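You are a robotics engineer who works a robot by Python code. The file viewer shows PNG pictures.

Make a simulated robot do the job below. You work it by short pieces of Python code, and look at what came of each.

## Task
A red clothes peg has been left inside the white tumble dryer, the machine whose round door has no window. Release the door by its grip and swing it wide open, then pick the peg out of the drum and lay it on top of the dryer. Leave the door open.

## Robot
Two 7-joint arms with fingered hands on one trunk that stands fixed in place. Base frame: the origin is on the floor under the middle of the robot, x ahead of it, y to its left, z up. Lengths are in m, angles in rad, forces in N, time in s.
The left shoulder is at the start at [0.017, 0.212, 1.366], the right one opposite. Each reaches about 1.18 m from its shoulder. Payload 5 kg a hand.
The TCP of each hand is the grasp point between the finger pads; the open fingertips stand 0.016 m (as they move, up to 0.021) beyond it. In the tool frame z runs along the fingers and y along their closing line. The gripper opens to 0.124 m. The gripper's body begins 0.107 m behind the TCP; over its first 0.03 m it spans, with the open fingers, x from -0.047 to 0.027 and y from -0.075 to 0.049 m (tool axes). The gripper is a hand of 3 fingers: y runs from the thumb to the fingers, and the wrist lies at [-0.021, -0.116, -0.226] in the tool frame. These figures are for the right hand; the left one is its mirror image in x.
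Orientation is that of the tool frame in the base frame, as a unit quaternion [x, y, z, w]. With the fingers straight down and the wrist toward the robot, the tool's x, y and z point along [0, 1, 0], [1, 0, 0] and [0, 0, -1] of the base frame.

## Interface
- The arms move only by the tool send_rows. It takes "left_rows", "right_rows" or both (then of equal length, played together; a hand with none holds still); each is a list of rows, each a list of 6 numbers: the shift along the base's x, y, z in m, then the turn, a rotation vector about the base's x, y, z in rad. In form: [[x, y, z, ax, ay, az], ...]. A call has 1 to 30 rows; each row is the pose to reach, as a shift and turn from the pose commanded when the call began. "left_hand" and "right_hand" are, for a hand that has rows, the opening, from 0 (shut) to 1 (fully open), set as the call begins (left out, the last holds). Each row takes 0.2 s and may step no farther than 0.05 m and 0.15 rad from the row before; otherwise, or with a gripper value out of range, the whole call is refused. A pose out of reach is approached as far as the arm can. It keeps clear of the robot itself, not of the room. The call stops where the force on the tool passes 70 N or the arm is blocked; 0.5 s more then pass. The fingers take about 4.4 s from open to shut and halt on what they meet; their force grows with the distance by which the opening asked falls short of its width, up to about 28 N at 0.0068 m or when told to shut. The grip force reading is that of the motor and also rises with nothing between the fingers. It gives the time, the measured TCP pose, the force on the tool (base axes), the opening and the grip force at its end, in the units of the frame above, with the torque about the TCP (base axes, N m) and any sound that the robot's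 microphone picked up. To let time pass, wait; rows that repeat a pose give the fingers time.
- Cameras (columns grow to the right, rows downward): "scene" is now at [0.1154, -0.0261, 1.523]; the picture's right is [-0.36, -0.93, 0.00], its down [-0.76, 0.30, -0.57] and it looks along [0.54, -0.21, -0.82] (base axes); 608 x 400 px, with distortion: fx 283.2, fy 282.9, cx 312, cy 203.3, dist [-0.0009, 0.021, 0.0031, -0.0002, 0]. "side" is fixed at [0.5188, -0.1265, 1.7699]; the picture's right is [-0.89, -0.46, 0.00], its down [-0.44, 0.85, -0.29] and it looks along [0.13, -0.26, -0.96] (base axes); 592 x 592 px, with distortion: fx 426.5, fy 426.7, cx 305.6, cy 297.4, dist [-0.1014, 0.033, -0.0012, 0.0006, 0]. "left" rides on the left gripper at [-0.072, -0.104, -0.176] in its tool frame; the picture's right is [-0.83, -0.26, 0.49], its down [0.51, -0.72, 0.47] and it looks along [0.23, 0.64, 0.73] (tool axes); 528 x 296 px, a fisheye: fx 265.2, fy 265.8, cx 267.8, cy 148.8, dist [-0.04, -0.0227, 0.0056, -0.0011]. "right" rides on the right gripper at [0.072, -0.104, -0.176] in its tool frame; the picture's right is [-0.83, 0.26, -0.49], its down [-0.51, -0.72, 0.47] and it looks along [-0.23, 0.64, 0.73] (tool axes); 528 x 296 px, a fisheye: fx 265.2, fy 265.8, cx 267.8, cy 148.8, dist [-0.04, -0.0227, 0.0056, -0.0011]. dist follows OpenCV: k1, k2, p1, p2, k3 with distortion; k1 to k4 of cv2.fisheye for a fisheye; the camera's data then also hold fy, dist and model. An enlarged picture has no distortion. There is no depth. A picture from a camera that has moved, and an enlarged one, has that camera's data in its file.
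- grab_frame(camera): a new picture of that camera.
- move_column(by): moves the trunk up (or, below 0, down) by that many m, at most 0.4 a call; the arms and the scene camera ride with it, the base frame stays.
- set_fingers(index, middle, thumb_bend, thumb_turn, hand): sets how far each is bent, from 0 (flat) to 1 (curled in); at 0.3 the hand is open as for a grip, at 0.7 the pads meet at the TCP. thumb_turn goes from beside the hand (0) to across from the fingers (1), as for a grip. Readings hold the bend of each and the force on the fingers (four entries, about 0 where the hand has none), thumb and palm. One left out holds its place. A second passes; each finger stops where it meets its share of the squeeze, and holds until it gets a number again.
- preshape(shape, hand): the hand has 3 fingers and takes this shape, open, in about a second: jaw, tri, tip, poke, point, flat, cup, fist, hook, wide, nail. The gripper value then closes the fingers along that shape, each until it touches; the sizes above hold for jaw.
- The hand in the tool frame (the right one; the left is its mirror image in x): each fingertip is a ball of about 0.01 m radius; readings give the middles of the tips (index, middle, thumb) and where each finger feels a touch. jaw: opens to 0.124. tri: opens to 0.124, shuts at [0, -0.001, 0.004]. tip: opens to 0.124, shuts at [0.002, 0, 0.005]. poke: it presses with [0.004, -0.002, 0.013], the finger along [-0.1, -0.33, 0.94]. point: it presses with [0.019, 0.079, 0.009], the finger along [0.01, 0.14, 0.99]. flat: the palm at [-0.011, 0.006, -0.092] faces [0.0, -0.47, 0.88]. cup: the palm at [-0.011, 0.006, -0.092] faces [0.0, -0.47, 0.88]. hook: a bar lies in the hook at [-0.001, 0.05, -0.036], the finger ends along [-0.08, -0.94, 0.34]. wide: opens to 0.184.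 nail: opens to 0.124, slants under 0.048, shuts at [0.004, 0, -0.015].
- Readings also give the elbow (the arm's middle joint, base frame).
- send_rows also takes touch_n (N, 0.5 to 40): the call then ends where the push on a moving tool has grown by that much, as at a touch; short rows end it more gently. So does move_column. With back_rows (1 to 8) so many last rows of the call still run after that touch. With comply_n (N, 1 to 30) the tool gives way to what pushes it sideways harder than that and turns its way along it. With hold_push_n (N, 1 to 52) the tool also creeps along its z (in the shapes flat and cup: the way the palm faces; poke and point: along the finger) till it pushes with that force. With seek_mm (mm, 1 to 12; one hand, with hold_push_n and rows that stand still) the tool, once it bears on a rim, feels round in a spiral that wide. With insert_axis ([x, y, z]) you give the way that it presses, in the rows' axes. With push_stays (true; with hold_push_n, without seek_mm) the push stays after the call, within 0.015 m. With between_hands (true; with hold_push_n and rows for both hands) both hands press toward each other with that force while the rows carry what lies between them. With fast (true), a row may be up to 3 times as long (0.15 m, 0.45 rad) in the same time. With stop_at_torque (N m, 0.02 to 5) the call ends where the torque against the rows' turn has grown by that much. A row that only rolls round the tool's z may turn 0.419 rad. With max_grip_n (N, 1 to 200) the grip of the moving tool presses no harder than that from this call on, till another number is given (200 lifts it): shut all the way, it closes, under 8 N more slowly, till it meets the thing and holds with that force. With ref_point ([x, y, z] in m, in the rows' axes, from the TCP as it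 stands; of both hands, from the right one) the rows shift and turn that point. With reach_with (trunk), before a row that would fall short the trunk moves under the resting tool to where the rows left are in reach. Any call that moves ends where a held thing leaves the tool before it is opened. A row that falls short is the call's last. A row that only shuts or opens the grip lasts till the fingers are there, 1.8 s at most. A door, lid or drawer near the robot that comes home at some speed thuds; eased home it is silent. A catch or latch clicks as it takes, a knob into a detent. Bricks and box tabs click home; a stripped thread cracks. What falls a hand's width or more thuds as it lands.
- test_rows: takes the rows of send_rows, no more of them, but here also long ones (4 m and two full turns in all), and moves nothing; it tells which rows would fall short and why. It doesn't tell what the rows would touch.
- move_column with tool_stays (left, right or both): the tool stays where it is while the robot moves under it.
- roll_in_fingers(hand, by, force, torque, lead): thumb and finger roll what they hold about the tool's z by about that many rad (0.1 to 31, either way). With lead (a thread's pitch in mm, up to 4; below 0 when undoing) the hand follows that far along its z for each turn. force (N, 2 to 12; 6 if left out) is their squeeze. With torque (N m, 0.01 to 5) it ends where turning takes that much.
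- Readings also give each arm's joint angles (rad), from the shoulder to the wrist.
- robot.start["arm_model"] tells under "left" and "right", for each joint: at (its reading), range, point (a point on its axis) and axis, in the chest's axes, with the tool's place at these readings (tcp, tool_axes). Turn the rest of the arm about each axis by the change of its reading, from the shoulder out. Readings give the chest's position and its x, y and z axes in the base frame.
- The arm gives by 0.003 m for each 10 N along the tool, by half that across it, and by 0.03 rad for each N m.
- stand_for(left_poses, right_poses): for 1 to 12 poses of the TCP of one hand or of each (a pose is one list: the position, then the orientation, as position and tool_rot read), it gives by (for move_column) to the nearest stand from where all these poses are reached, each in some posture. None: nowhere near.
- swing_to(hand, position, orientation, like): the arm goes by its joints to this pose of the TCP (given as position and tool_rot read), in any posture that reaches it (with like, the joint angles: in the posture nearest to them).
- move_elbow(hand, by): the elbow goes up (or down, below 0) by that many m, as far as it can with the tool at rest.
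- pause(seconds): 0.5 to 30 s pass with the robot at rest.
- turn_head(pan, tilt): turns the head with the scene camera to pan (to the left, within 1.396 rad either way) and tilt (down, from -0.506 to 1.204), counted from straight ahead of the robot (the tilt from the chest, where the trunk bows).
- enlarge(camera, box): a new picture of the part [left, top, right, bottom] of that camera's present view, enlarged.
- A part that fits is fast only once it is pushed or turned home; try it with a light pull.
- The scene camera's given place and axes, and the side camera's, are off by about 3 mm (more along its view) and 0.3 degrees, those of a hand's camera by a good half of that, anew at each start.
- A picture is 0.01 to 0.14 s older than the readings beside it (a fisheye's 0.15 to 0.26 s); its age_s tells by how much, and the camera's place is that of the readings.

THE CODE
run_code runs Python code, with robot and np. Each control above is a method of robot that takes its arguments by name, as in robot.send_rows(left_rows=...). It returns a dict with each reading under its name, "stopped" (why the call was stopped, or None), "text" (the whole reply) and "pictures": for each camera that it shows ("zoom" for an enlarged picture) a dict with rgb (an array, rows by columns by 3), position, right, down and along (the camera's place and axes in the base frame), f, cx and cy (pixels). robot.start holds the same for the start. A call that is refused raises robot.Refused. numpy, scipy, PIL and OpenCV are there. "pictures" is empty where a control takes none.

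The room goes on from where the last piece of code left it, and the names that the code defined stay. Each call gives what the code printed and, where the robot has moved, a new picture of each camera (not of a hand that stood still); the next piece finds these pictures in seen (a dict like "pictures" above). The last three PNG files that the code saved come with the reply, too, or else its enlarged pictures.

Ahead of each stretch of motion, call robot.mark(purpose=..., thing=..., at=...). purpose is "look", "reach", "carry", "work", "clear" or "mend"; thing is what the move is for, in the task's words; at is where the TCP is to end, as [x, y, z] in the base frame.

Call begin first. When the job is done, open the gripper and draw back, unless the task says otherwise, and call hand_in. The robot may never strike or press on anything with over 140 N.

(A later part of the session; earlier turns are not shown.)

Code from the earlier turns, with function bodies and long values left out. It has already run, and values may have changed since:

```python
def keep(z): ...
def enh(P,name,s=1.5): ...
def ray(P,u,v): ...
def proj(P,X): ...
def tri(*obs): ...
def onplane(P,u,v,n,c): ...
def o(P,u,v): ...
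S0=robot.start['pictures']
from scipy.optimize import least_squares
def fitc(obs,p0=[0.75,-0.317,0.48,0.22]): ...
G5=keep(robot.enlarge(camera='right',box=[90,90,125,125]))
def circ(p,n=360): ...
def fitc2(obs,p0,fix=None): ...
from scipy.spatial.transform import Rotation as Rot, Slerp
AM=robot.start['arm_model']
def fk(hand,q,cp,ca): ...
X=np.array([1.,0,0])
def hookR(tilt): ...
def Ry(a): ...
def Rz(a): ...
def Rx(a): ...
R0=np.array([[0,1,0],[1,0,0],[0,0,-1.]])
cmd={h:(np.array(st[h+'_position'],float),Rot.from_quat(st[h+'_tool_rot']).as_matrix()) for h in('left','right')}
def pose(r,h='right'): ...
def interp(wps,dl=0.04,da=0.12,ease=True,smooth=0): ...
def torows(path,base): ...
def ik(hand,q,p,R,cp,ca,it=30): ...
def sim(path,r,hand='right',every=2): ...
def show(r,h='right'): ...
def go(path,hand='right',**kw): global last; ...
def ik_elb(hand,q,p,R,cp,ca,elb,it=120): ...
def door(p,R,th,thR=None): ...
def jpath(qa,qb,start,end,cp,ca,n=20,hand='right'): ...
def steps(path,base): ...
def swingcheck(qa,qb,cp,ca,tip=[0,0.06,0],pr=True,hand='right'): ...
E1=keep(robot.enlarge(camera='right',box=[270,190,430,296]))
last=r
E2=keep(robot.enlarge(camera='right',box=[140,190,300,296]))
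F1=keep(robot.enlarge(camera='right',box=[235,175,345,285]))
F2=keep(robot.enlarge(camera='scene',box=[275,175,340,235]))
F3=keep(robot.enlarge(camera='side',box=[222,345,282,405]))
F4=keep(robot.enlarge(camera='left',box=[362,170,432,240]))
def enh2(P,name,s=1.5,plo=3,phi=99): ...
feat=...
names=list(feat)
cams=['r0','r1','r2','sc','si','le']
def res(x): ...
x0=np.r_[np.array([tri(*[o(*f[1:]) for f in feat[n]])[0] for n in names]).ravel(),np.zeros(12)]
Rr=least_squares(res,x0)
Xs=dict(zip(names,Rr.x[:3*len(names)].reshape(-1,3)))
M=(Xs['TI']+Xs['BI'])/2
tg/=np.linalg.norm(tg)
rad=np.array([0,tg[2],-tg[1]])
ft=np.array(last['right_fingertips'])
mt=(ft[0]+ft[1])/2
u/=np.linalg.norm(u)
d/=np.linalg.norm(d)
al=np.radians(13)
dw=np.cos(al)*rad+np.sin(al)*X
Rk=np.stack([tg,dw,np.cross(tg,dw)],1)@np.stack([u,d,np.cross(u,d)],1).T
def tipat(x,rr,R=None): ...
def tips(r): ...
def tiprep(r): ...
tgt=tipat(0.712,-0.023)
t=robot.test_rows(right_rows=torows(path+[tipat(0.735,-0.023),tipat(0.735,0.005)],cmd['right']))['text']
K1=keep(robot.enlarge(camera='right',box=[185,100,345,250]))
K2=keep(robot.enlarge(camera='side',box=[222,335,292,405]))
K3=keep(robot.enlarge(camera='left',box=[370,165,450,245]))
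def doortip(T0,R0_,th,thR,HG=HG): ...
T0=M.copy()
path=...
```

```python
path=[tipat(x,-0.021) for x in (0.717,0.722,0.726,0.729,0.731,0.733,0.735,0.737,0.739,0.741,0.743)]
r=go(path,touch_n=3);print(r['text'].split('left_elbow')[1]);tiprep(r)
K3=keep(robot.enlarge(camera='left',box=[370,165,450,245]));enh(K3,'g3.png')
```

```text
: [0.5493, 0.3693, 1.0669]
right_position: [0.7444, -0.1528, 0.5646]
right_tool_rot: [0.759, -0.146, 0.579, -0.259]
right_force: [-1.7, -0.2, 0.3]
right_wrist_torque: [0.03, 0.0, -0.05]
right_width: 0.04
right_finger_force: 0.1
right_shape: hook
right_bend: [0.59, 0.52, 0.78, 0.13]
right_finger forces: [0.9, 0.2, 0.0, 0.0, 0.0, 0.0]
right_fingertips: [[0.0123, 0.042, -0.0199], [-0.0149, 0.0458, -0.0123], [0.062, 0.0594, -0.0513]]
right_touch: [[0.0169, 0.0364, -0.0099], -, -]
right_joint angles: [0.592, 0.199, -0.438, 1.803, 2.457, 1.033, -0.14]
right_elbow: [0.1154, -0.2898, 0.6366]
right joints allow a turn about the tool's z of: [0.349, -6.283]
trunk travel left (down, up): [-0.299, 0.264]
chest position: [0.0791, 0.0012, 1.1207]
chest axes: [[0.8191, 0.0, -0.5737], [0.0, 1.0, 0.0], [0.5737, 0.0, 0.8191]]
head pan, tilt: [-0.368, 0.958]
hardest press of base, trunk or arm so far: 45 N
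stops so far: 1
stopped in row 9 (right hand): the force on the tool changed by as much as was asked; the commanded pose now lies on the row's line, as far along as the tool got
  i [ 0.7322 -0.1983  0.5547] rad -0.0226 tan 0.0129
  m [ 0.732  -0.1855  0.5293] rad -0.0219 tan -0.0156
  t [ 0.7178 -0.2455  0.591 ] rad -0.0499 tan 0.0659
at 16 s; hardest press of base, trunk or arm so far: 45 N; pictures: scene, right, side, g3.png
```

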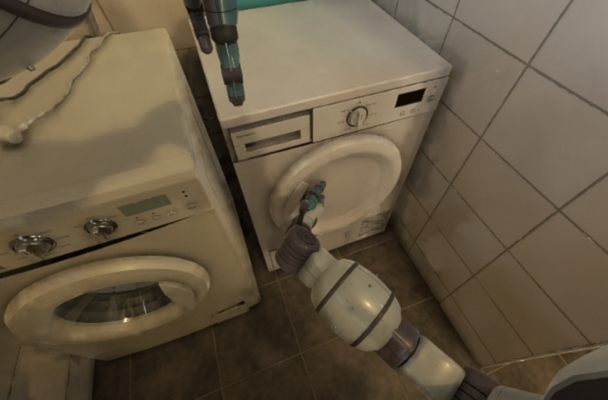

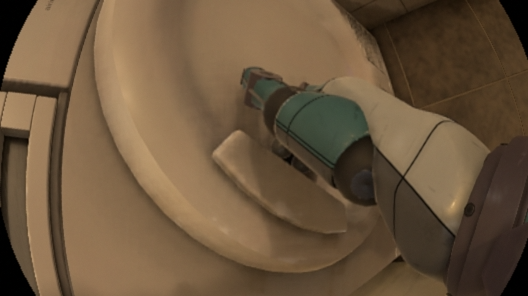

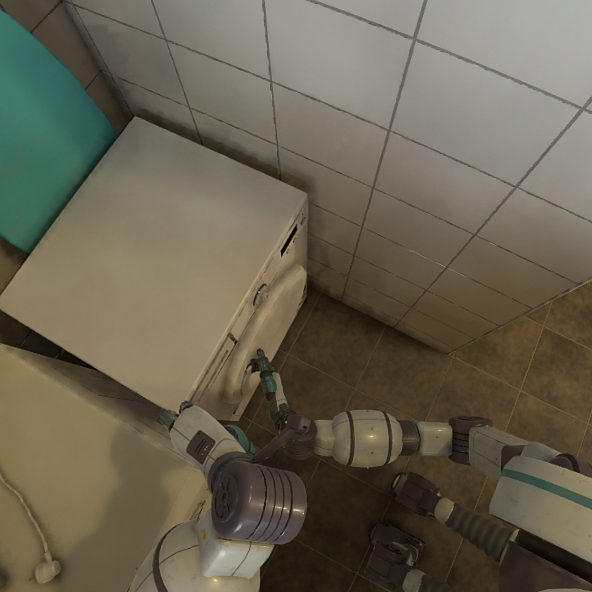

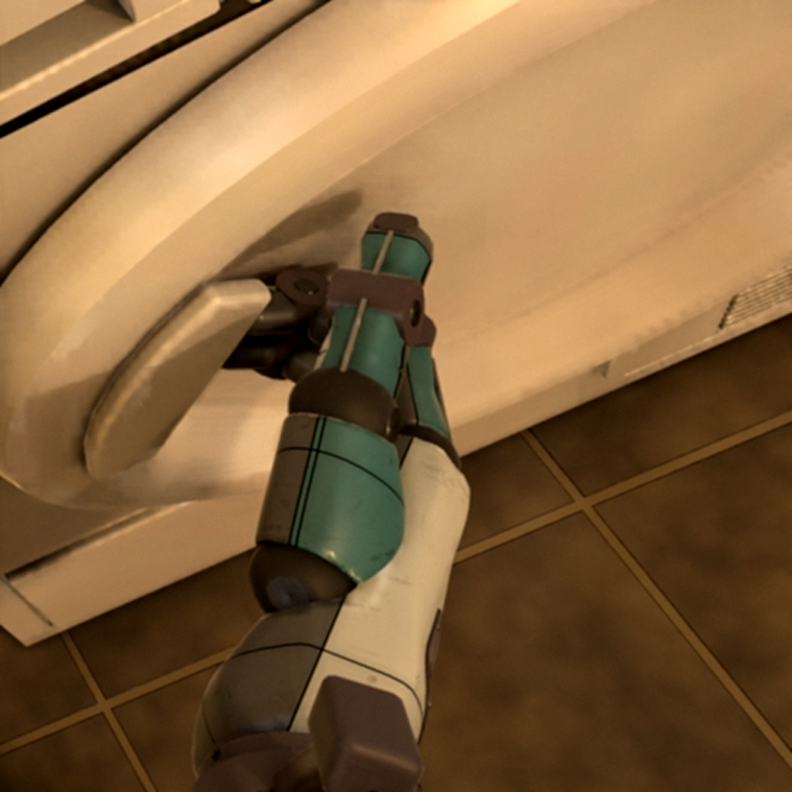

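```python
def rep(r): print(r['text'].split('left_elbow')[1].split('\n',1)[1]);tiprep(r)
path=[tipat(0.732+0.0015*min(1,(rr+0.021)/0.014),rr) for rr in (-0.017,-0.013,-0.009,-0.006,-0.004,-0.002,0,0.002,0.004,0.006,0.008,0.010)]
r=go(path,touch_n=10);rep(r)
p,R=pose(r)
print(r.get('right_touch'))
K3=keep(robot.enlarge(camera='left',box=[370,165,450,245]));enh(K3,'g3.png')
K2=keep(robot.enlarge(camera='side',box=[222,335,292,405]));enh(K2,'g2.png')
```

```text
right_position: [0.7448, -0.1294, 0.5759]
right_tool_rot: [0.764, -0.141, 0.575, -0.257]
right_force: [0.3, -4.4, -1.7]
right_wrist_torque: [-0.02, -0.07, 0.09]
right_width: 0.04
right_finger_force: 0.1
right_shape: hook
right_bend: [0.6, 0.52, 0.78, 0.13]
right_finger forces: [5.6, 7.2, 0.1, 0.1, 0.1, 0.0]
right_fingertips: [[0.0111, 0.0412, -0.02], [-0.0149, 0.0458, -0.0123], [0.062, 0.0594, -0.0513]]
right_touch: [[0.0133, 0.04, -0.0207], [-0.0145, 0.045, -0.0115], -]
right_joint angles: [0.628, 0.22, -0.51, 1.817, 2.464, 1.108, -0.12]
right_elbow: [0.1307, -0.2977, 0.6413]
right joints allow a turn about the tool's z of: [0.524, -6.283]
trunk travel left (down, up): [-0.299, 0.264]
chest position: [0.0771, -0.0, 1.1215]
chest axes: [[0.8191, 0.0002, -0.5737], [0.0, 1.0, 0.0004], [0.5737, -0.0003, 0.8191]]
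head pan, tilt: [-0.368, 0.958]
hardest press of base, trunk or arm so far: 45 N
stops so far: 1
stopped in row 12 (right hand): the force on the tool changed by as much as was asked; the commanded pose now lies on the row's line, as far along as the tool got
  i [ 0.7324 -0.1738  0.5661] rad 0.0044 tan 0.0128
  m [ 0.7323 -0.1626  0.541 ] rad 0.0039 tan -0.0147
  t [ 0.7193 -0.2221  0.6035] rad -0.0234 tan 0.0672
[[0.0133, 0.04, -0.0207], [-0.0145, 0.045, -0.0115], None]
at 19 s; hardest press of base, trunk or arm so far: 45 N; pictures: scene, right, side, g3.png, g2.png
```

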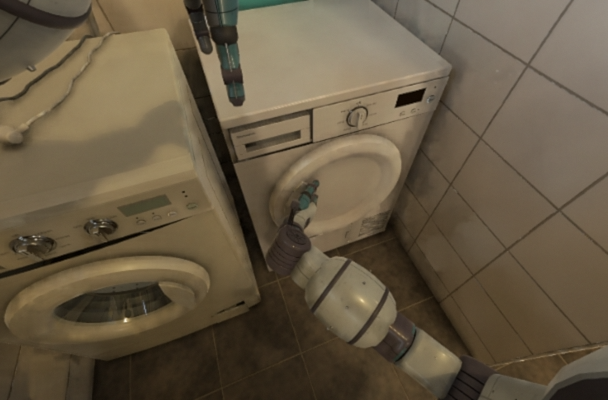

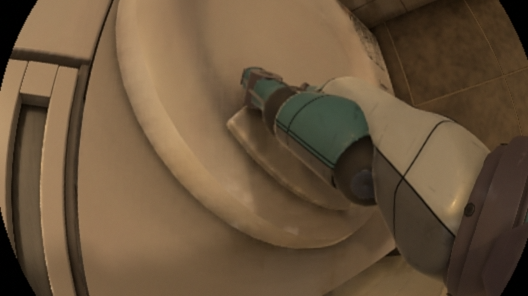

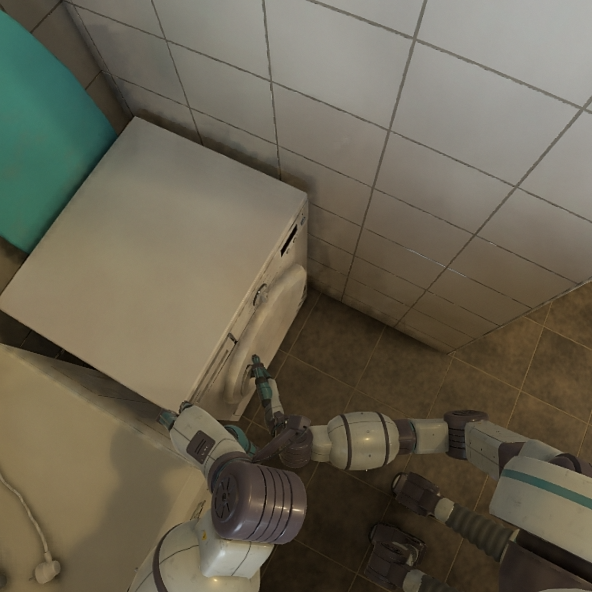

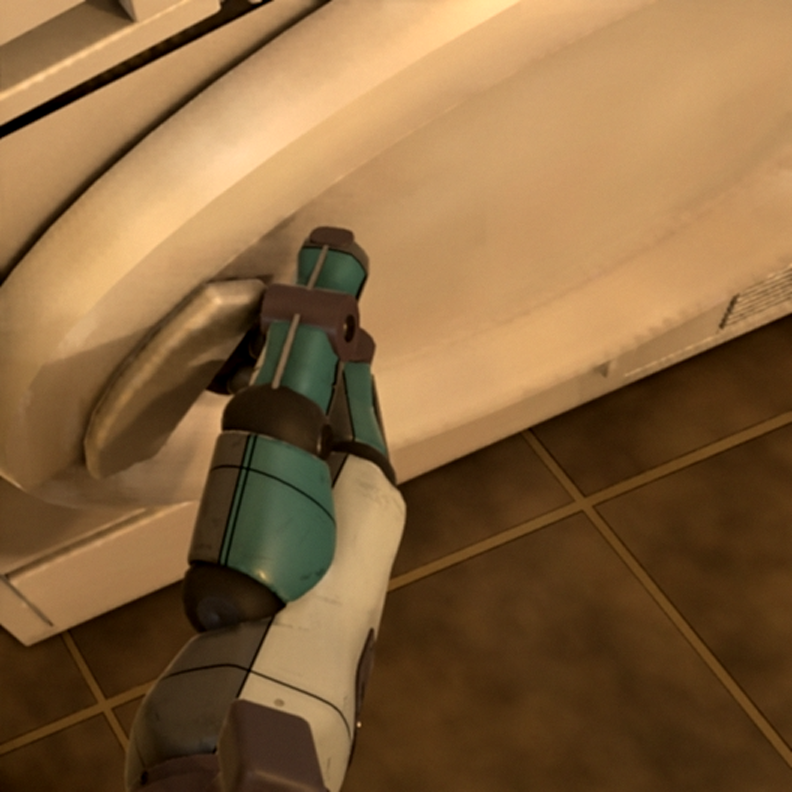

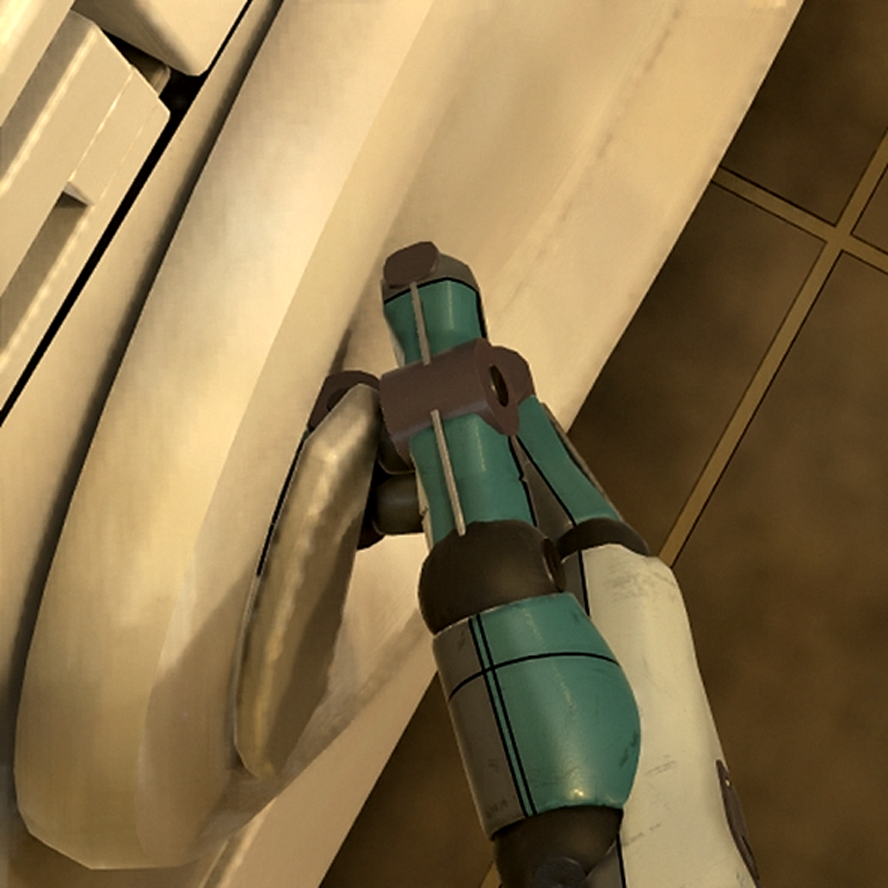

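```python
HG=np.array([0.752,-0.55,0])
T0=M+rad*0.0075;T0[0]=0.7325
path=[doortip(T0,Rk,th,th,HG) for th in np.arange(0.6,6.7,0.6)]
robot.mark(purpose='work',thing='dryer door, by its grip',at=list(map(float,doortip(T0,Rk,45,35,HG)[0])))
r=go(path,touch_n=40);rep(r)
K3=keep(robot.enlarge(camera='left',box=[360,155,460,255]));enh(K3,'g3.png')
K2=keep(robot.enlarge(camera='side',box=[190,255,345,410]));enh(K2,'g2.png')
```

```text
right_position: [0.6978, -0.1307, 0.5798]
right_tool_rot: [0.767, -0.099, 0.56, -0.295]
right_force: [0.4, -7.2, -4.9]
right_wrist_torque: [0.1, -0.24, 0.19]
right_width: 0.0396
right_finger_force: 0.0
right_shape: hook
right_bend: [0.6, 0.52, 0.75, 0.14]
right_finger forces: [6.8, 10.2, 0.0, 0.0, 2.4, 0.0]
right_fingertips: [[0.0117, 0.0419, -0.0209], [-0.0139, 0.0466, -0.0133], [0.0608, 0.0601, -0.051]]
right_touch: [[0.0131, 0.0454, -0.0225], [-0.0129, 0.047, -0.0141], [0.0568, 0.0373, -0.0521]]
right_joint angles: [0.534, 0.316, -0.52, 1.936, 2.529, 1.035, -0.15]
right_elbow: [0.0905, -0.3464, 0.6459]
right joints allow a turn about the tool's z of: [0.349, -6.283]
trunk travel left (down, up): [-0.299, 0.264]
chest position: [0.0773, -0.0002, 1.1215]
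chest axes: [[0.819, 0.0004, -0.5738], [0.0, 1.0, 0.0006], [0.5738, -0.0005, 0.819]]
head pan, tilt: [-0.368, 0.958]
hardest press of base, trunk or arm so far: 45 N
stops so far: 1
  i [ 0.6902 -0.1773  0.5697] rad 0.0028 tan 0.0175
  m [ 0.689  -0.1661  0.545 ] rad 0.0024 tan -0.0096
  t [ 0.6831 -0.226   0.6047] rad -0.0263 tan 0.0699
at 22 s; hardest press of base, trunk or arm so far: 45 N; pictures: scene, right, side, g3.png, g2.png
```

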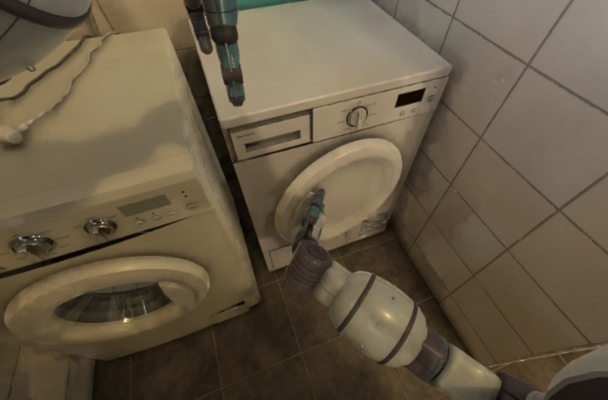

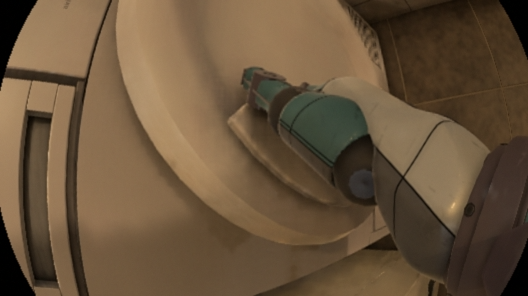

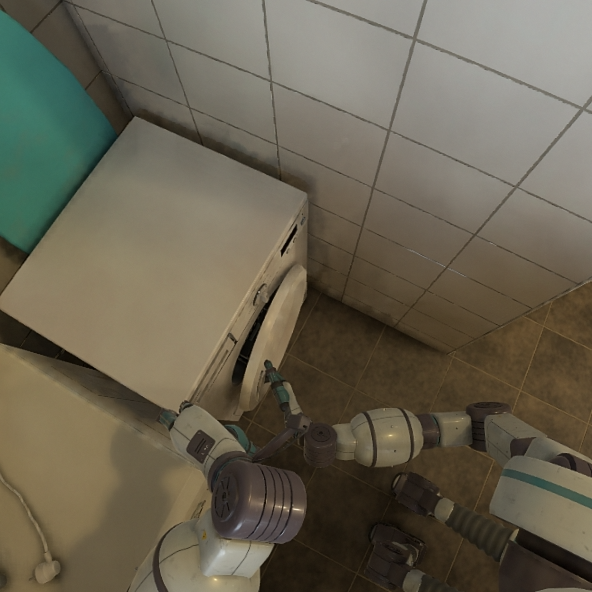

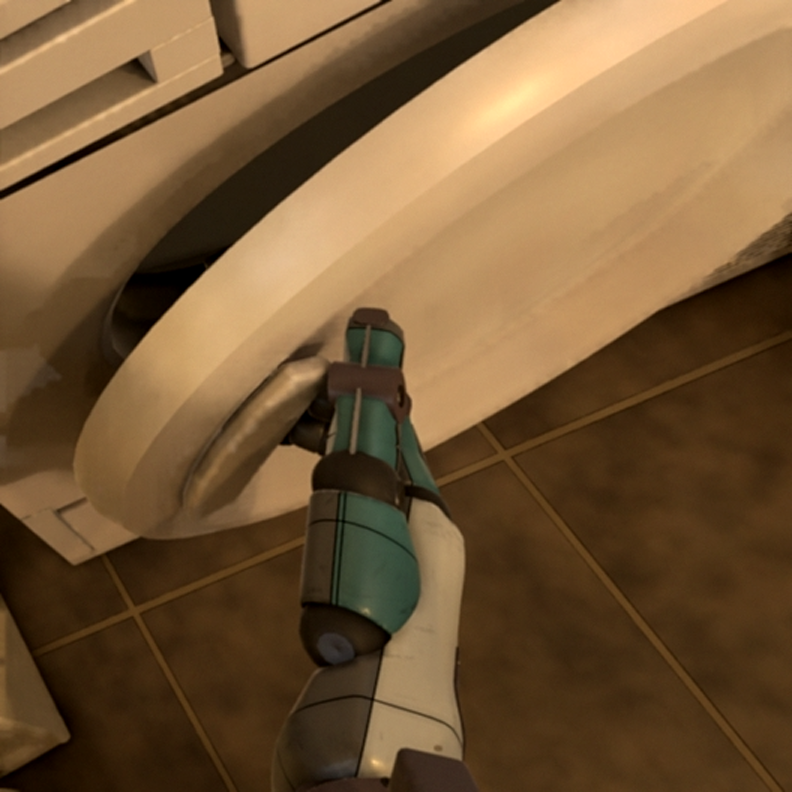

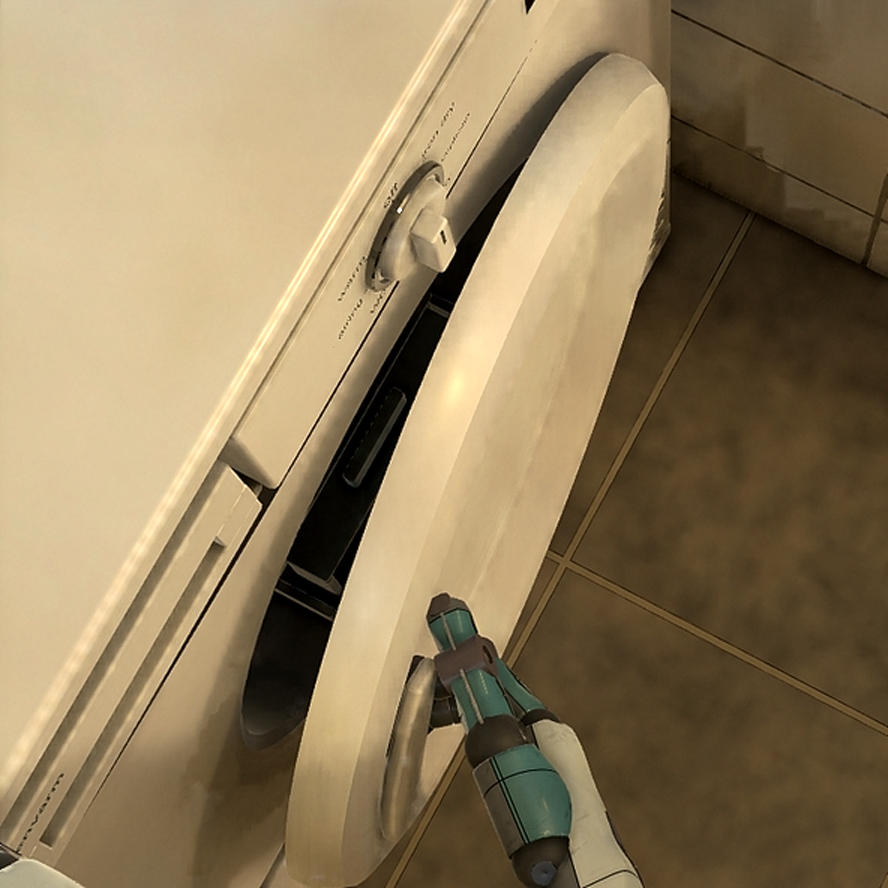

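```python
HG=np.array([0.752,-0.558,0])
Tc=cmd['right'][0]+cmd['right'][1]@mt;Rc=cmd['right'][1]
path=[doortip(Tc,Rc,th,0.75*th,HG) for th in (1,3,5,7,9,11,13,15,17,18.4)]
r=go(path);rep(r)
e_r=Rz(25)@rad;print('radial force',np.array(r['right_force'])@e_r,'lag',(cmd['right'][0]-pose(r)[0])@e_r,(path[-1][0]-pose(r)[0]))
lastpath=path
K2=keep(robot.enlarge(camera='side',box=[200,245,380,425]));enh(K2,'g2.png')
K1=keep(robot.enlarge(camera='left',box=[350,100,520,270]));enh(K1,'g1.png')
```

```text
right_position: [0.5687, -0.1674, 0.5791]
right_tool_rot: [0.773, -0.003, 0.521, -0.363]
right_force: [4.4, -5.8, -4.7]
right_wrist_torque: [0.09, -0.25, 0.54]
right_width: 0.0397
right_finger_force: 0.1
right_shape: hook
right_bend: [0.59, 0.53, 0.77, 0.14]
right_finger forces: [17.5, 23.3, 0.0, 0.0, 0.0, 0.0]
right_fingertips: [[0.0117, 0.0419, -0.0209], [-0.0148, 0.0461, -0.0134], [0.0615, 0.0582, -0.0513]]
right_touch: [[0.0122, 0.0437, -0.0221], [-0.0131, 0.0461, -0.0119], -]
right_joint angles: [0.267, 0.614, -0.492, 2.155, 2.597, 0.817, -0.105]
right_elbow: [-0.0091, -0.4728, 0.7227]
right joints allow a turn about the tool's z of: [0.175, -4.363]
trunk travel left (down, up): [-0.299, 0.264]
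chest position: [0.0774, -0.0, 1.1213]
chest axes: [[0.8188, 0.0002, -0.574], [0.0, 1.0, 0.0003], [0.574, -0.0003, 0.8188]]
head pan, tilt: [-0.368, 0.958]
hardest press of base, trunk or arm so far: 45 N
stops so far: 1
  i [ 0.5728 -0.2144  0.5689] rad -0.0311 tan 0.0326
  m [ 0.5683 -0.2032  0.5438] rad -0.0317 tan 0.0051
  t [ 0.5772 -0.2624  0.6056] rad -0.0589 tan 0.0862
radial force -8.440035330935757 lag -0.0009427162701278775 [-0.0019 -0.0016 -0.0008]
at 24 s; hardest press of base, trunk or arm so far: 45 N; pictures: scene, right, side, g2.png, g1.png
```

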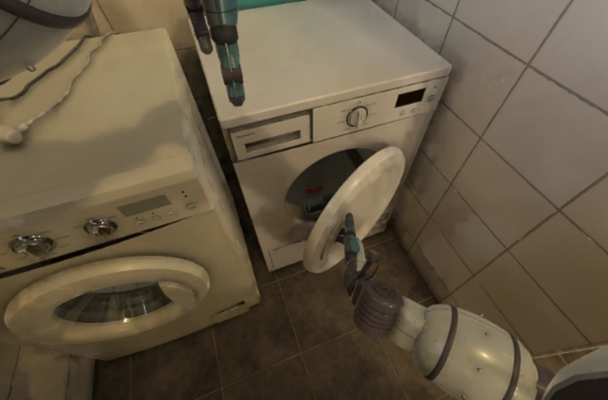

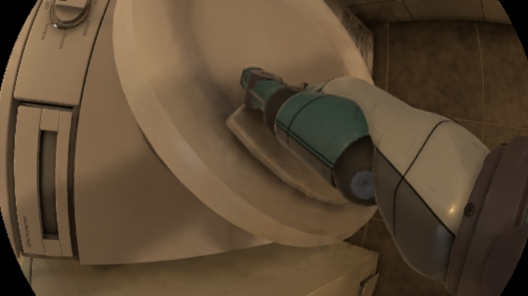

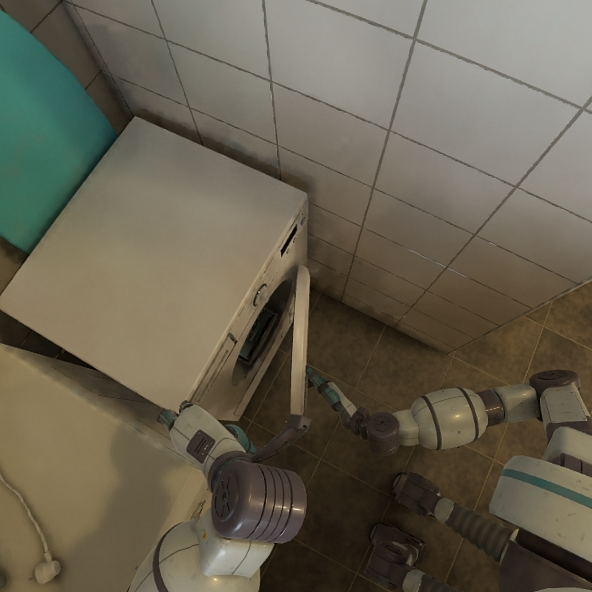

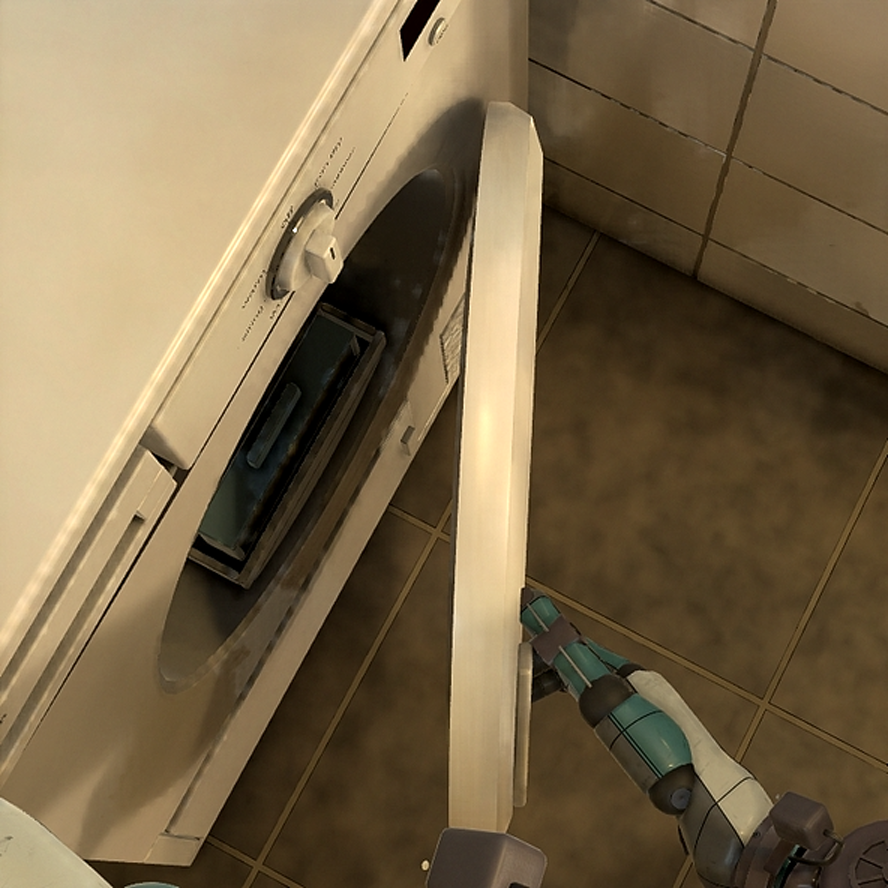

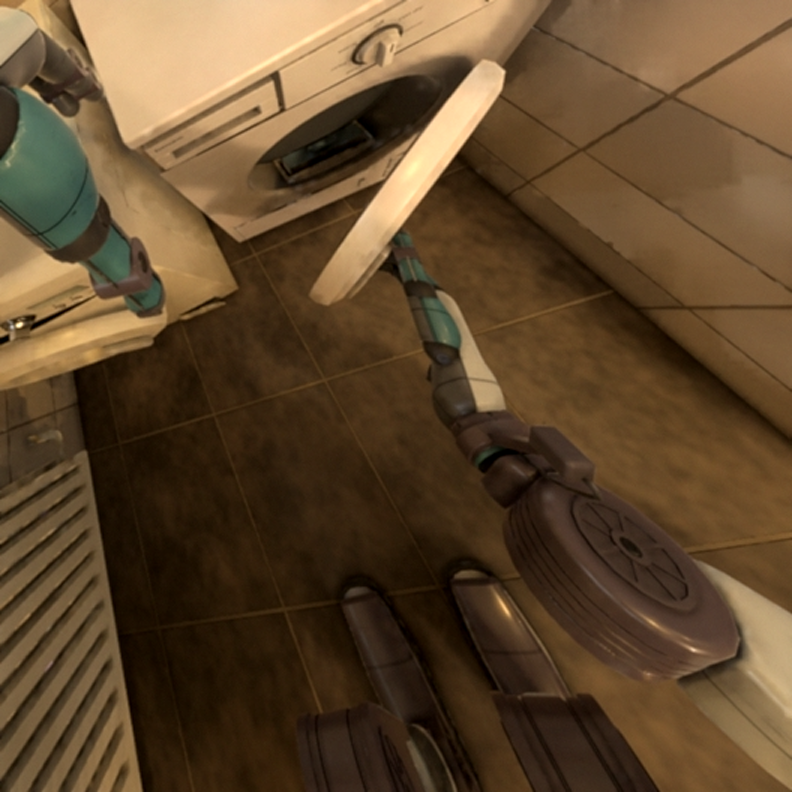

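```python
PG0=keep(robot.enlarge(camera='scene',box=[275,140,375,230]));enh(PG0,'g1.png')
PG1=keep(robot.enlarge(camera='scene',box=[293,175,335,205]));enh(PG1,'g2.png')
op=[o(K2,*p) for p in [(160,670),(175,595),(215,490),(290,350),(385,210),(430,168),(446,210),(425,300),(340,500),(250,640),(180,690)]]
Q=np.array([onplane(*a,[1,0,0],0.766) for a in op])
f=least_squares(lambda p:np.hypot(Q[:,1]-p[0],Q[:,2]-p[1])-p[2],[-0.317,0.48,0.18]);print(f.x,f.fun)
print('radiator corner',tri((S0['scene'],146,376),o(K1,87,451)))
Tc=cmd['right'][0]+cmd['right'][1]@mt;Rc=cmd['right'][1]
path=[]
for th in (1,3,5.5,8,10.5,13,15.5,18,20.5,23,25.5,27.5,29,30):
    path.append(doortip(Tc-Rz(25)@rad*0.002*th/30,Rc,th,0.75*th,HG))
print(robot.test_rows(right_rows=torows(path,cmd['right']))['text']);sim(path,last)
```

```text
[-0.31    0.4564  0.1924] [-0.0065 -0.0004  0.0062  0.0028  0.0055  0.0061 -0.0114 -0.0131  0.0165  0.0092 -0.015 ]
radiator corner (array([0.4318, 0.5372, 0.2339]), [0.0011, 0.0011])
every row is in reach
right fingertips at the last pose, as now bent (base frame): [[0.427, -0.352, 0.569], [0.417, -0.344, 0.544], [0.449, -0.396, 0.606]]
0 [ 0.56  -0.172  0.578] q [ 0.25  0.63 -0.49  2.17  2.59  0.81 -0.1 ] e0.000 elb [-0.02 -0.48  0.73] wr [ 0.33 -0.2   0.67]
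2 [ 0.532 -0.189  0.578] q [ 0.17  0.7  -0.45  2.19  2.58  0.74 -0.06] e0.000 elb [-0.04 -0.51  0.76] wr [ 0.3  -0.23  0.67]
4 [ 0.501 -0.209  0.578] q [ 0.07  0.79 -0.4   2.21  2.56  0.64 -0.01] e0.000 elb [-0.06 -0.54  0.79] wr [ 0.27 -0.27  0.67]
6 [ 0.473 -0.233  0.578] q [-0.04  0.85 -0.32  2.22  2.51  0.52  0.06] e0.000 elb [-0.07 -0.56  0.83] wr [ 0.25 -0.31  0.67]
8 [ 0.447 -0.258  0.578] q [-0.16  0.9  -0.21  2.21  2.45  0.39  0.13] e0.000 elb [-0.09 -0.58  0.87] wr [ 0.23 -0.35  0.67]
10 [ 0.423 -0.286  0.578] q [-0.29  0.9  -0.08  2.19  2.39  0.24  0.18] e0.000 elb [-0.12 -0.58  0.9 ] wr [ 0.21 -0.39  0.67]
12 [ 0.407 -0.306  0.577] q [-0.36  0.88  0.02  2.16  2.36  0.12  0.2 ] e0.000 elb [-0.14 -0.58  0.91] wr [ 0.2  -0.42  0.67]
13 [ 0.403 -0.312  0.577] q [-0.38  0.87  0.05  2.15  2.35  0.08  0.21] e0.000 elb [-0.14 -0.58  0.91] wr [ 0.2  -0.43  0.67]
at 24 s; hardest press of base, trunk or arm so far: 45 N; pictures: scene, side, g1.png, g2.png
```

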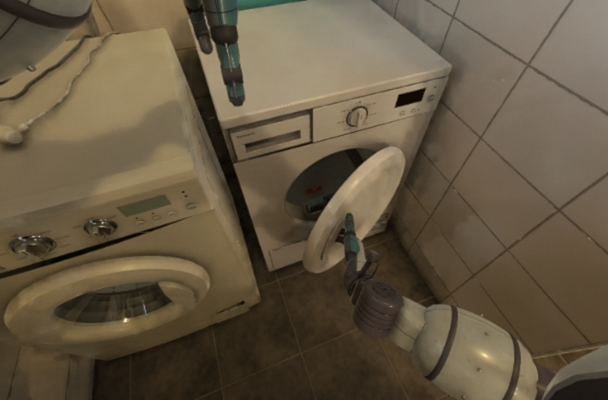

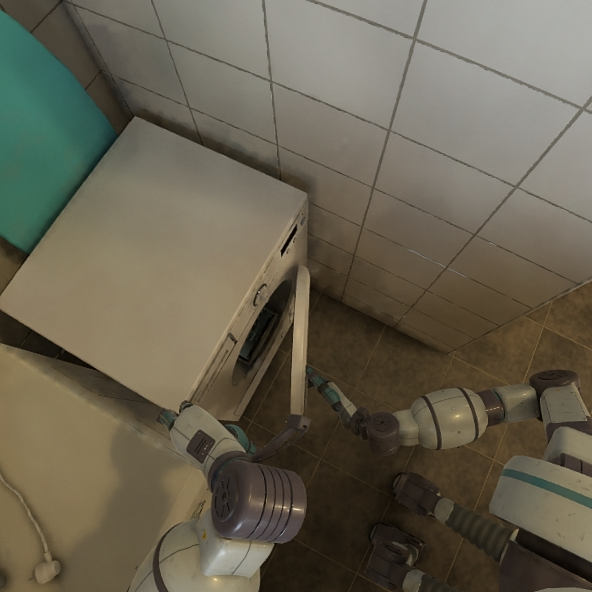

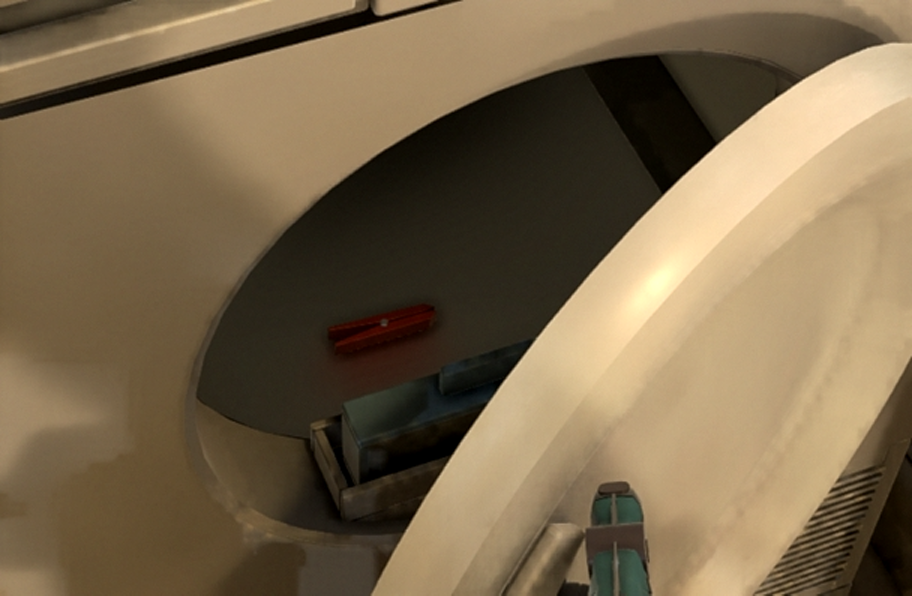

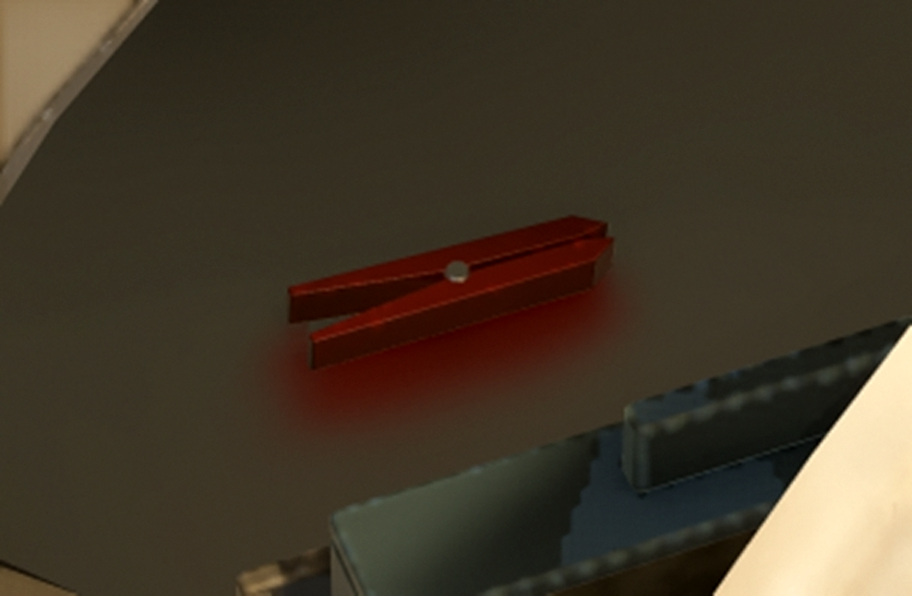

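```python
Qs=[[-0.073,0.75,0.75,2.243,1.007,-1.634,0.035],[-0.197,0.841,0.761,2.243,1.068,-1.52,0.108],[0.086,0.475,-0.677,1.758,2.009,1.105,0.52],[0.176,0.152,-0.272,1.883,1.726,0.724,0.401],[0.55,0.215,-0.442,1.845,2.447,1.038,-0.131],[0.592,0.199,-0.438,1.803,2.457,1.033,-0.14],[0.628,0.22,-0.51,1.817,2.464,1.108,-0.12],[0.534,0.316,-0.52,1.936,2.529,1.035,-0.15],[0.267,0.614,-0.492,2.155,2.597,0.817,-0.105]]
I3=np.eye(3);z3=np.zeros(3);rg=np.array(AM['right']['range']);mid=rg.mean(1);half=(rg[:,1]-rg[:,0])/2
def nullv(q):
    pp,T,pts,axs=fk('right',q,z3,I3);J=np.vstack([np.cross(axs,pp-pts).T,axs.T]);n=np.linalg.svd(J)[2][-1]
    ve=np.cross(axs[:3],pts[3]-pts[:3]).T@n[:3]
    return n*(-np.sign(ve[1]))
for i,q in enumerate(Qs):
    q=np.array(q);p,T,pts,axs=fk('right',q,z3,I3);n=nullv(q)
    a=pts[5]-pts[1];a/=np.linalg.norm(a);e=pts[3]-pts[1];e-=a*(e@a);e/=np.linalg.norm(e)
    s_=''
    if i in(1,3,4,5,6,7,8):
        pa,Ta,_,_=fk('right',Qs[i-1],z3,I3);qq=Qs[i-1]
        for pp,RR in interp([(pa,Ta),(p,T)],dl=0.01,da=0.03): qq,_,_=ik('right',qq,pp,RR,z3,I3)
        s_='drift %.3f'%((q-qq)@n)
    x=(q-mid)/half
    print(i,'edir',np.round(e,2),'n',np.round(n,2),'g2 %.2f g6 %.2f'%((x/half)@n,(x**5/half)@n),s_)
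```

```text
0 edir [-0.43 -0.34 -0.84] n [-0.56  0.44  0.04  0.    0.28  0.54  0.34] g2 -0.12 g6 -0.09 
1 edir [-0.52 -0.42 -0.75] n [-0.6   0.42  0.12  0.    0.23  0.55  0.3 ] g2 -0.05 g6 -0.05 drift 0.214
2 edir [-0.48 -0.71 -0.51] n [ 0.35  0.38 -0.6  -0.    0.29  0.48  0.25] g2 0.11 g6 0.02 
3 edir [-0.47 -0.28 -0.84] n [ 0.15  0.54 -0.48 -0.    0.29  0.6   0.14] g2 -0.06 g6 -0.03 drift -0.638
4 edir [-0.13 -0.43 -0.89] n [ 0.24  0.5  -0.51 -0.    0.14  0.38  0.53] g2 -0.05 g6 0.01 drift 0.240
5 edir [-0.11 -0.42 -0.9 ] n [ 0.23  0.49 -0.52 -0.    0.15  0.37  0.53] g2 -0.05 g6 0.01 drift -0.005
6 edir [-0.07 -0.48 -0.88] n [ 0.27  0.47 -0.52 -0.    0.19  0.37  0.51] g2 -0.01 g6 0.02 drift 0.096
7 edir [-0.12 -0.53 -0.84] n [ 0.29  0.47 -0.51 -0.    0.08  0.34  0.56] g2 -0.05 g6 0.01 drift -0.008
8 edir [-0.31 -0.69 -0.65] n [ 0.29  0.44 -0.48 -0.   -0.18  0.28  0.62] g2 -0.11 g6 -0.04 drift 0.009
at 24 s; hardest press of base, trunk or arm so far: 45 N; pictures: none, as the robot has not moved
```

```python
def sbox(P,lo,hi):
    c=(np.array(lo)+hi)/2;h=(np.array(hi)-lo)/2;q=np.abs(P-c)-h
    return np.linalg.norm(np.maximum(q,0),axis=-1)+np.minimum(q.max(-1),0)
def s2(a,b): return np.hypot(np.maximum(a,0),np.maximum(b,0))+np.minimum(np.maximum(a,b),0)
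DC=np.array([-0.317,0.482]);ENV=dict(Ro=0.175,xin=0.85,Rd=0.26,zc=0.482,zf=0.36)
def env(P,th):
    out={}
    out['wall']=sbox(P,[0.11,-3,0],[3,-0.657,3])
    out['washer']=np.minimum(sbox(P,[0.65,0.05,0],[1.25,0.66,0.855]),sbox(P,[0.60,0.11,0.25],[0.7,0.6,0.82]))
    out['radiator']=sbox(P,[-0.8,0.535,0.2],[0.44,0.7,1.8])
    rr=np.hypot(P[:,1]-DC[0],P[:,2]-DC[1]);rd=np.hypot(P[:,1]-DC[0],P[:,2]-ENV['zc'])
    body=sbox(P,[0.765,-0.614,0],[1.3,-0.02,0.855])
    front=s2(ENV['Ro']-rr,np.maximum(0.765-P[:,0],P[:,0]-ENV['xin']))
    drum=s2(ENV['Rd']-rd,0.765-P[:,0])
    out['dryer']=np.maximum(body,np.minimum(front,drum))
    out['filter']=sbox(P,[0.775,-0.43,0.28],[0.85,-0.205,ENV['zf']])
    out['knob']=np.linalg.norm(P-[0.755,-0.34,0.775],axis=1)-0.035
    e=Rz(th)@[0,1,0];n=Rz(th)@[-1,0,0];D=P-HG
    out['door']=s2(np.hypot(D@e-0.241,P[:,2]-0.482)-0.238,np.abs(D@n-0.012)-0.024)
    return out
HOOK=[([0.012,0.042,-0.02],.012),([-0.015,0.046,-0.012],.012),([0.012,0.075,-0.04],.014),([-0.02,0.08,-0.035],.014),([0.062,0.059,-0.051],.012),([0.05,0.02,-0.065],.014),([0.03,-0.02,-0.1],.02)]
PALM=[([0.005,0.035,-0.085],.02),([-0.02,0.035,-0.085],.02),([-0.01,0,-0.11],.03),([-0.015,-0.03,-0.13],.03),([-0.021,-0.07,-0.165],.036),([0.076,-0.11,-0.184],.024)]
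def spheres(hand,q,cp,ca,fing=HOOK):
    p,T,pts,axs=fk(hand,q,cp,ca);S=[];m=np.array([1 if hand=='right' else -1,1,1])
    for t in np.linspace(0.3,1,6):S.append((pts[1]+(pts[3]-pts[1])*t,0.07,'upper'))
    a=pts[4]-pts[5];a/=np.linalg.norm(a)
    for l,r_ in((0,.064),(.06,.05),(.14,.076),(.18,.078),(.22,.076),(.3,.045),(.36,.055)):S.append((pts[5]+a*l,r_,'fore%.2f'%l))
    for c,r_ in PALM[:-1]:S.append((p+T@(m*c),r_,'palm'))
    S.append((p+T@(m*PALM[-1][0]),PALM[-1][1],'cam'))
    for c,r_ in fing:S.append((p+T@(m*c),r_,'fing'))
    return np.array([s_[0] for s_ in S]),np.array([s_[1] for s_ in S]),[s_[2] for s_ in S]
def clear(hand,q,cp,ca,th,fing=HOOK,lim=0.09):
    P,Rr_,nm=spheres(hand,q,cp,ca,fing);E=env(P,th);out=[]
    for k,v in E.items():
        d=v-Rr_;i=d.argmin()
        if d[i]<lim: out.append('%s:%s %.3f'%(k,nm[i],d[i]))
    return ' '.join(out)
def sim2(path,ths,q,cp,ca,hand='right',every=2,fing=HOOK):
    for i,(p,R) in enumerate(path):
        q,e,pts=ik(hand,q,p,R,cp,ca)
        th=ths[i] if hasattr(ths,'__len__') else ths
        if i%every==0 or i==len(path)-1: print(i,np.round(p,2),np.round(q,2),'e%.3f'%e,'elb',np.round(pts[3],2),clear(hand,q,cp,ca,th,fing))
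    return q
def dpt(th,s_,n_,z): return HG+Rz(th)@[-n_,s_,0]+[0,0,z]
def dco(th,P): v=Rz(-th)@(P-HG);return np.array([v[1],-v[0],v[2]])
cp,ca=last['chest position'],last['chest axes']
print(dco(25,Tc))
TH=50
pull=[doortip(Tc-Rz(25)@rad*0.002*th/25,Rc,th,0.85*th,HG) for th in (1,3,5.5,8,10.5,13,15.5,18,20.5,22.5,24,25)]
q=sim2(pull,[26,28,30.5,33,35.5,38,40.5,43,45.5,47.5,49,50],last['right_joint angles'],cp,ca,every=4)
RA=pull[-1][1];TA=pull[-1][0]+RA@mt
def W(T,R): return (np.array(T)-R@mt,R)
TB=TA-Rz(TH)@rad*0.027+Rz(TH)@[-0.002,0,0];TC=TB+Rz(TH)@[-0.035,0,0]
unh=interp([pull[-1],W(TB,RA)],dl=0.009,ease=False)+interp([W(TB,RA),W(TC,RA)],dl=0.018,ease=False)
q=sim2(unh,TH,q,cp,ca)
qC=q
RE=Rz(-30)@Ry(-15)@R0
sl=Slerp([0,1],Rot.from_matrix([RA,RE]))
over=interp([W(TC,RA),W(dpt(TH,0.43,0.07,0.66),sl(0.4).as_matrix()),W(dpt(TH,0.44,0.0,0.69),sl(0.7).as_matrix()),W(dpt(TH,0.43,-0.06,0.66),sl(0.9).as_matrix()),W(dpt(TH,0.41,-0.06,0.56),RE)],ease=False,smooth=1)
q=sim2(over,TH,q,cp,ca)
ths=np.linspace(TH,93,12)[1:]
push=[W(dpt(t,0.41,-0.04,0.56),Rz(-30+(t-TH)*0.5)@Ry(-15)@R0) for t in ths]
q=sim2(push,ths,q,cp,ca)
allp=pull[1::2]+unh[2::2]+over[1::2]+push[::2]
print(len(allp),robot.test_rows(right_rows=torows(allp,cmd['right']))['text'])
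```

```text
[0.3924 0.0186 0.5559]
0 [ 0.56 -0.17  0.58] [ 0.25  0.63 -0.49  2.17  2.59  0.81 -0.1 ] e0.000 elb [-0.02 -0.48  0.73] door:fing -0.030
4 [ 0.5  -0.21  0.58] [ 0.07  0.8  -0.4   2.21  2.57  0.62 -0.01] e0.000 elb [-0.05 -0.54  0.8 ] door:fing -0.030
8 [ 0.45 -0.26  0.58] [-0.17  0.91 -0.2   2.2   2.46  0.35  0.13] e0.000 elb [-0.09 -0.59  0.87] door:fing -0.030
11 [ 0.42 -0.28  0.58] [-0.28  0.91 -0.07  2.18  2.4   0.2   0.17] e0.000 elb [-0.11 -0.59  0.9 ] wall:fore0.22 0.089 door:fing -0.030
0 [ 0.43 -0.29  0.57] [-0.27  0.92 -0.07  2.16  2.41  0.2   0.17] e0.000 elb [-0.11 -0.59  0.9 ] wall:fore0.22 0.085 door:fing -0.030
2 [ 0.44 -0.3   0.57] [-0.25  0.92 -0.08  2.14  2.41  0.18  0.18] e0.000 elb [-0.1  -0.59  0.89] wall:fore0.22 0.078 door:fing -0.029
4 [ 0.43 -0.31  0.57] [-0.29  0.9  -0.02  2.12  2.4   0.12  0.19] e0.000 elb [-0.12 -0.58  0.9 ] wall:fore0.22 0.076 door:fing -0.011
5 [ 0.42 -0.33  0.57] [-0.33  0.87  0.04  2.11  2.38  0.07  0.19] e0.000 elb [-0.14 -0.58  0.9 ] wall:fore0.18 0.080 door:fing 0.007
0 [ 0.41 -0.32  0.58] [-0.42  0.99  0.04  2.2   2.38  0.22  0.17] e0.000 elb [-0.11 -0.61  0.94] wall:fore0.22 0.065 door:fing 0.011
2 [ 0.38 -0.31  0.62] [-0.62  1.21  0.11  2.37  2.44  0.53  0.05] e0.000 elb [-0.05 -0.66  1.02] wall:fore0.22 0.044 door:fing 0.014
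4 [ 0.36 -0.3   0.65] [-0.86  1.34  0.28  2.51  2.55  0.8  -0.18] e0.022 elb [-0.   -0.68  1.07] wall:fore0.36 0.020 door:fing 0.021
6 [ 0.37 -0.27  0.66] [-0.84  1.58  0.23  2.51  2.65  1.15 -0.31] e0.153 elb [ 0.11 -0.69  1.08] wall:upper -0.069 door:fing 0.008
8 [ 0.38 -0.25  0.67] [-0.94  1.99  0.34  2.51  2.84  1.56 -0.28] e0.211 elb [ 0.3  -0.64  1.08] wall:upper -0.058 door:fing -0.020
10 [ 0.41 -0.22  0.65] [-1.15  2.13  0.72  2.51  2.86  1.81 -0.53] e0.303 elb [ 0.36 -0.61  1.03] wall:upper -0.018 door:fing 0.026
12 [ 0.43 -0.22  0.61] [-1.15  2.29  0.78  2.51  2.86  1.95 -0.6 ] e0.414 elb [ 0.42 -0.55  1.02] wall:upper 0.033
14 [ 0.44 -0.23  0.53] [-1.15  2.39  0.72  2.38  2.86  1.94 -0.6 ] e0.462 elb [ 0.45 -0.52  1.01] wall:upper 0.066
0 [ 0.41 -0.26  0.53] [-1.15  2.36  0.56  2.39  2.86  1.88 -0.53] e0.315 elb [ 0.43 -0.54  1.01] wall:upper 0.050 door:palm 0.049
2 [ 0.38 -0.31  0.53] [-1.15  2.35  0.31  2.39  2.86  1.82 -0.43] e0.098 elb [ 0.43 -0.54  1.01] wall:upper 0.043 door:palm 0.006
4 [ 0.35 -0.36  0.53] [-1.14  2.34  0.09  2.37  2.75  1.77 -0.34] e0.000 elb [ 0.42 -0.55  1.02] wall:upper 0.032 door:palm -0.010
6 [ 0.32 -0.42  0.53] [-1.07  2.29 -0.11  2.33  2.59  1.71 -0.29] e0.000 elb [ 0.4  -0.57  1.04] wall:upper 0.013 door:palm -0.008
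8 [ 0.31 -0.47  0.53] [-1.    2.27 -0.28  2.25  2.44  1.65 -0.21] e0.000 elb [ 0.39 -0.58  1.06] wall:upper 0.003 door:fing -0.009
10 [ 0.3  -0.53  0.53] [-0.96  2.27 -0.42  2.15  2.32  1.6  -0.11] e0.000 elb [ 0.39 -0.59  1.08] wall:upper -0.001 door:fing -0.010
21 right hand would fall short: row 11, 12, 13, 14, 15, 16 (row 11: joint 4 at its end (1 is at the shoulder); short by 0.021 m and 0.157 rad; another posture of the arm reaches the last pose; with reach_with the robot looks for a place from which the rows are in reach)
right fingertips at the last pose, as now bent (base frame): [[0.341, -0.525, 0.565], [0.342, -0.552, 0.559], [0.357, -0.477, 0.6]]
at 24 s; hardest press of base, trunk or arm so far: 45 N; pictures: scene, side
```

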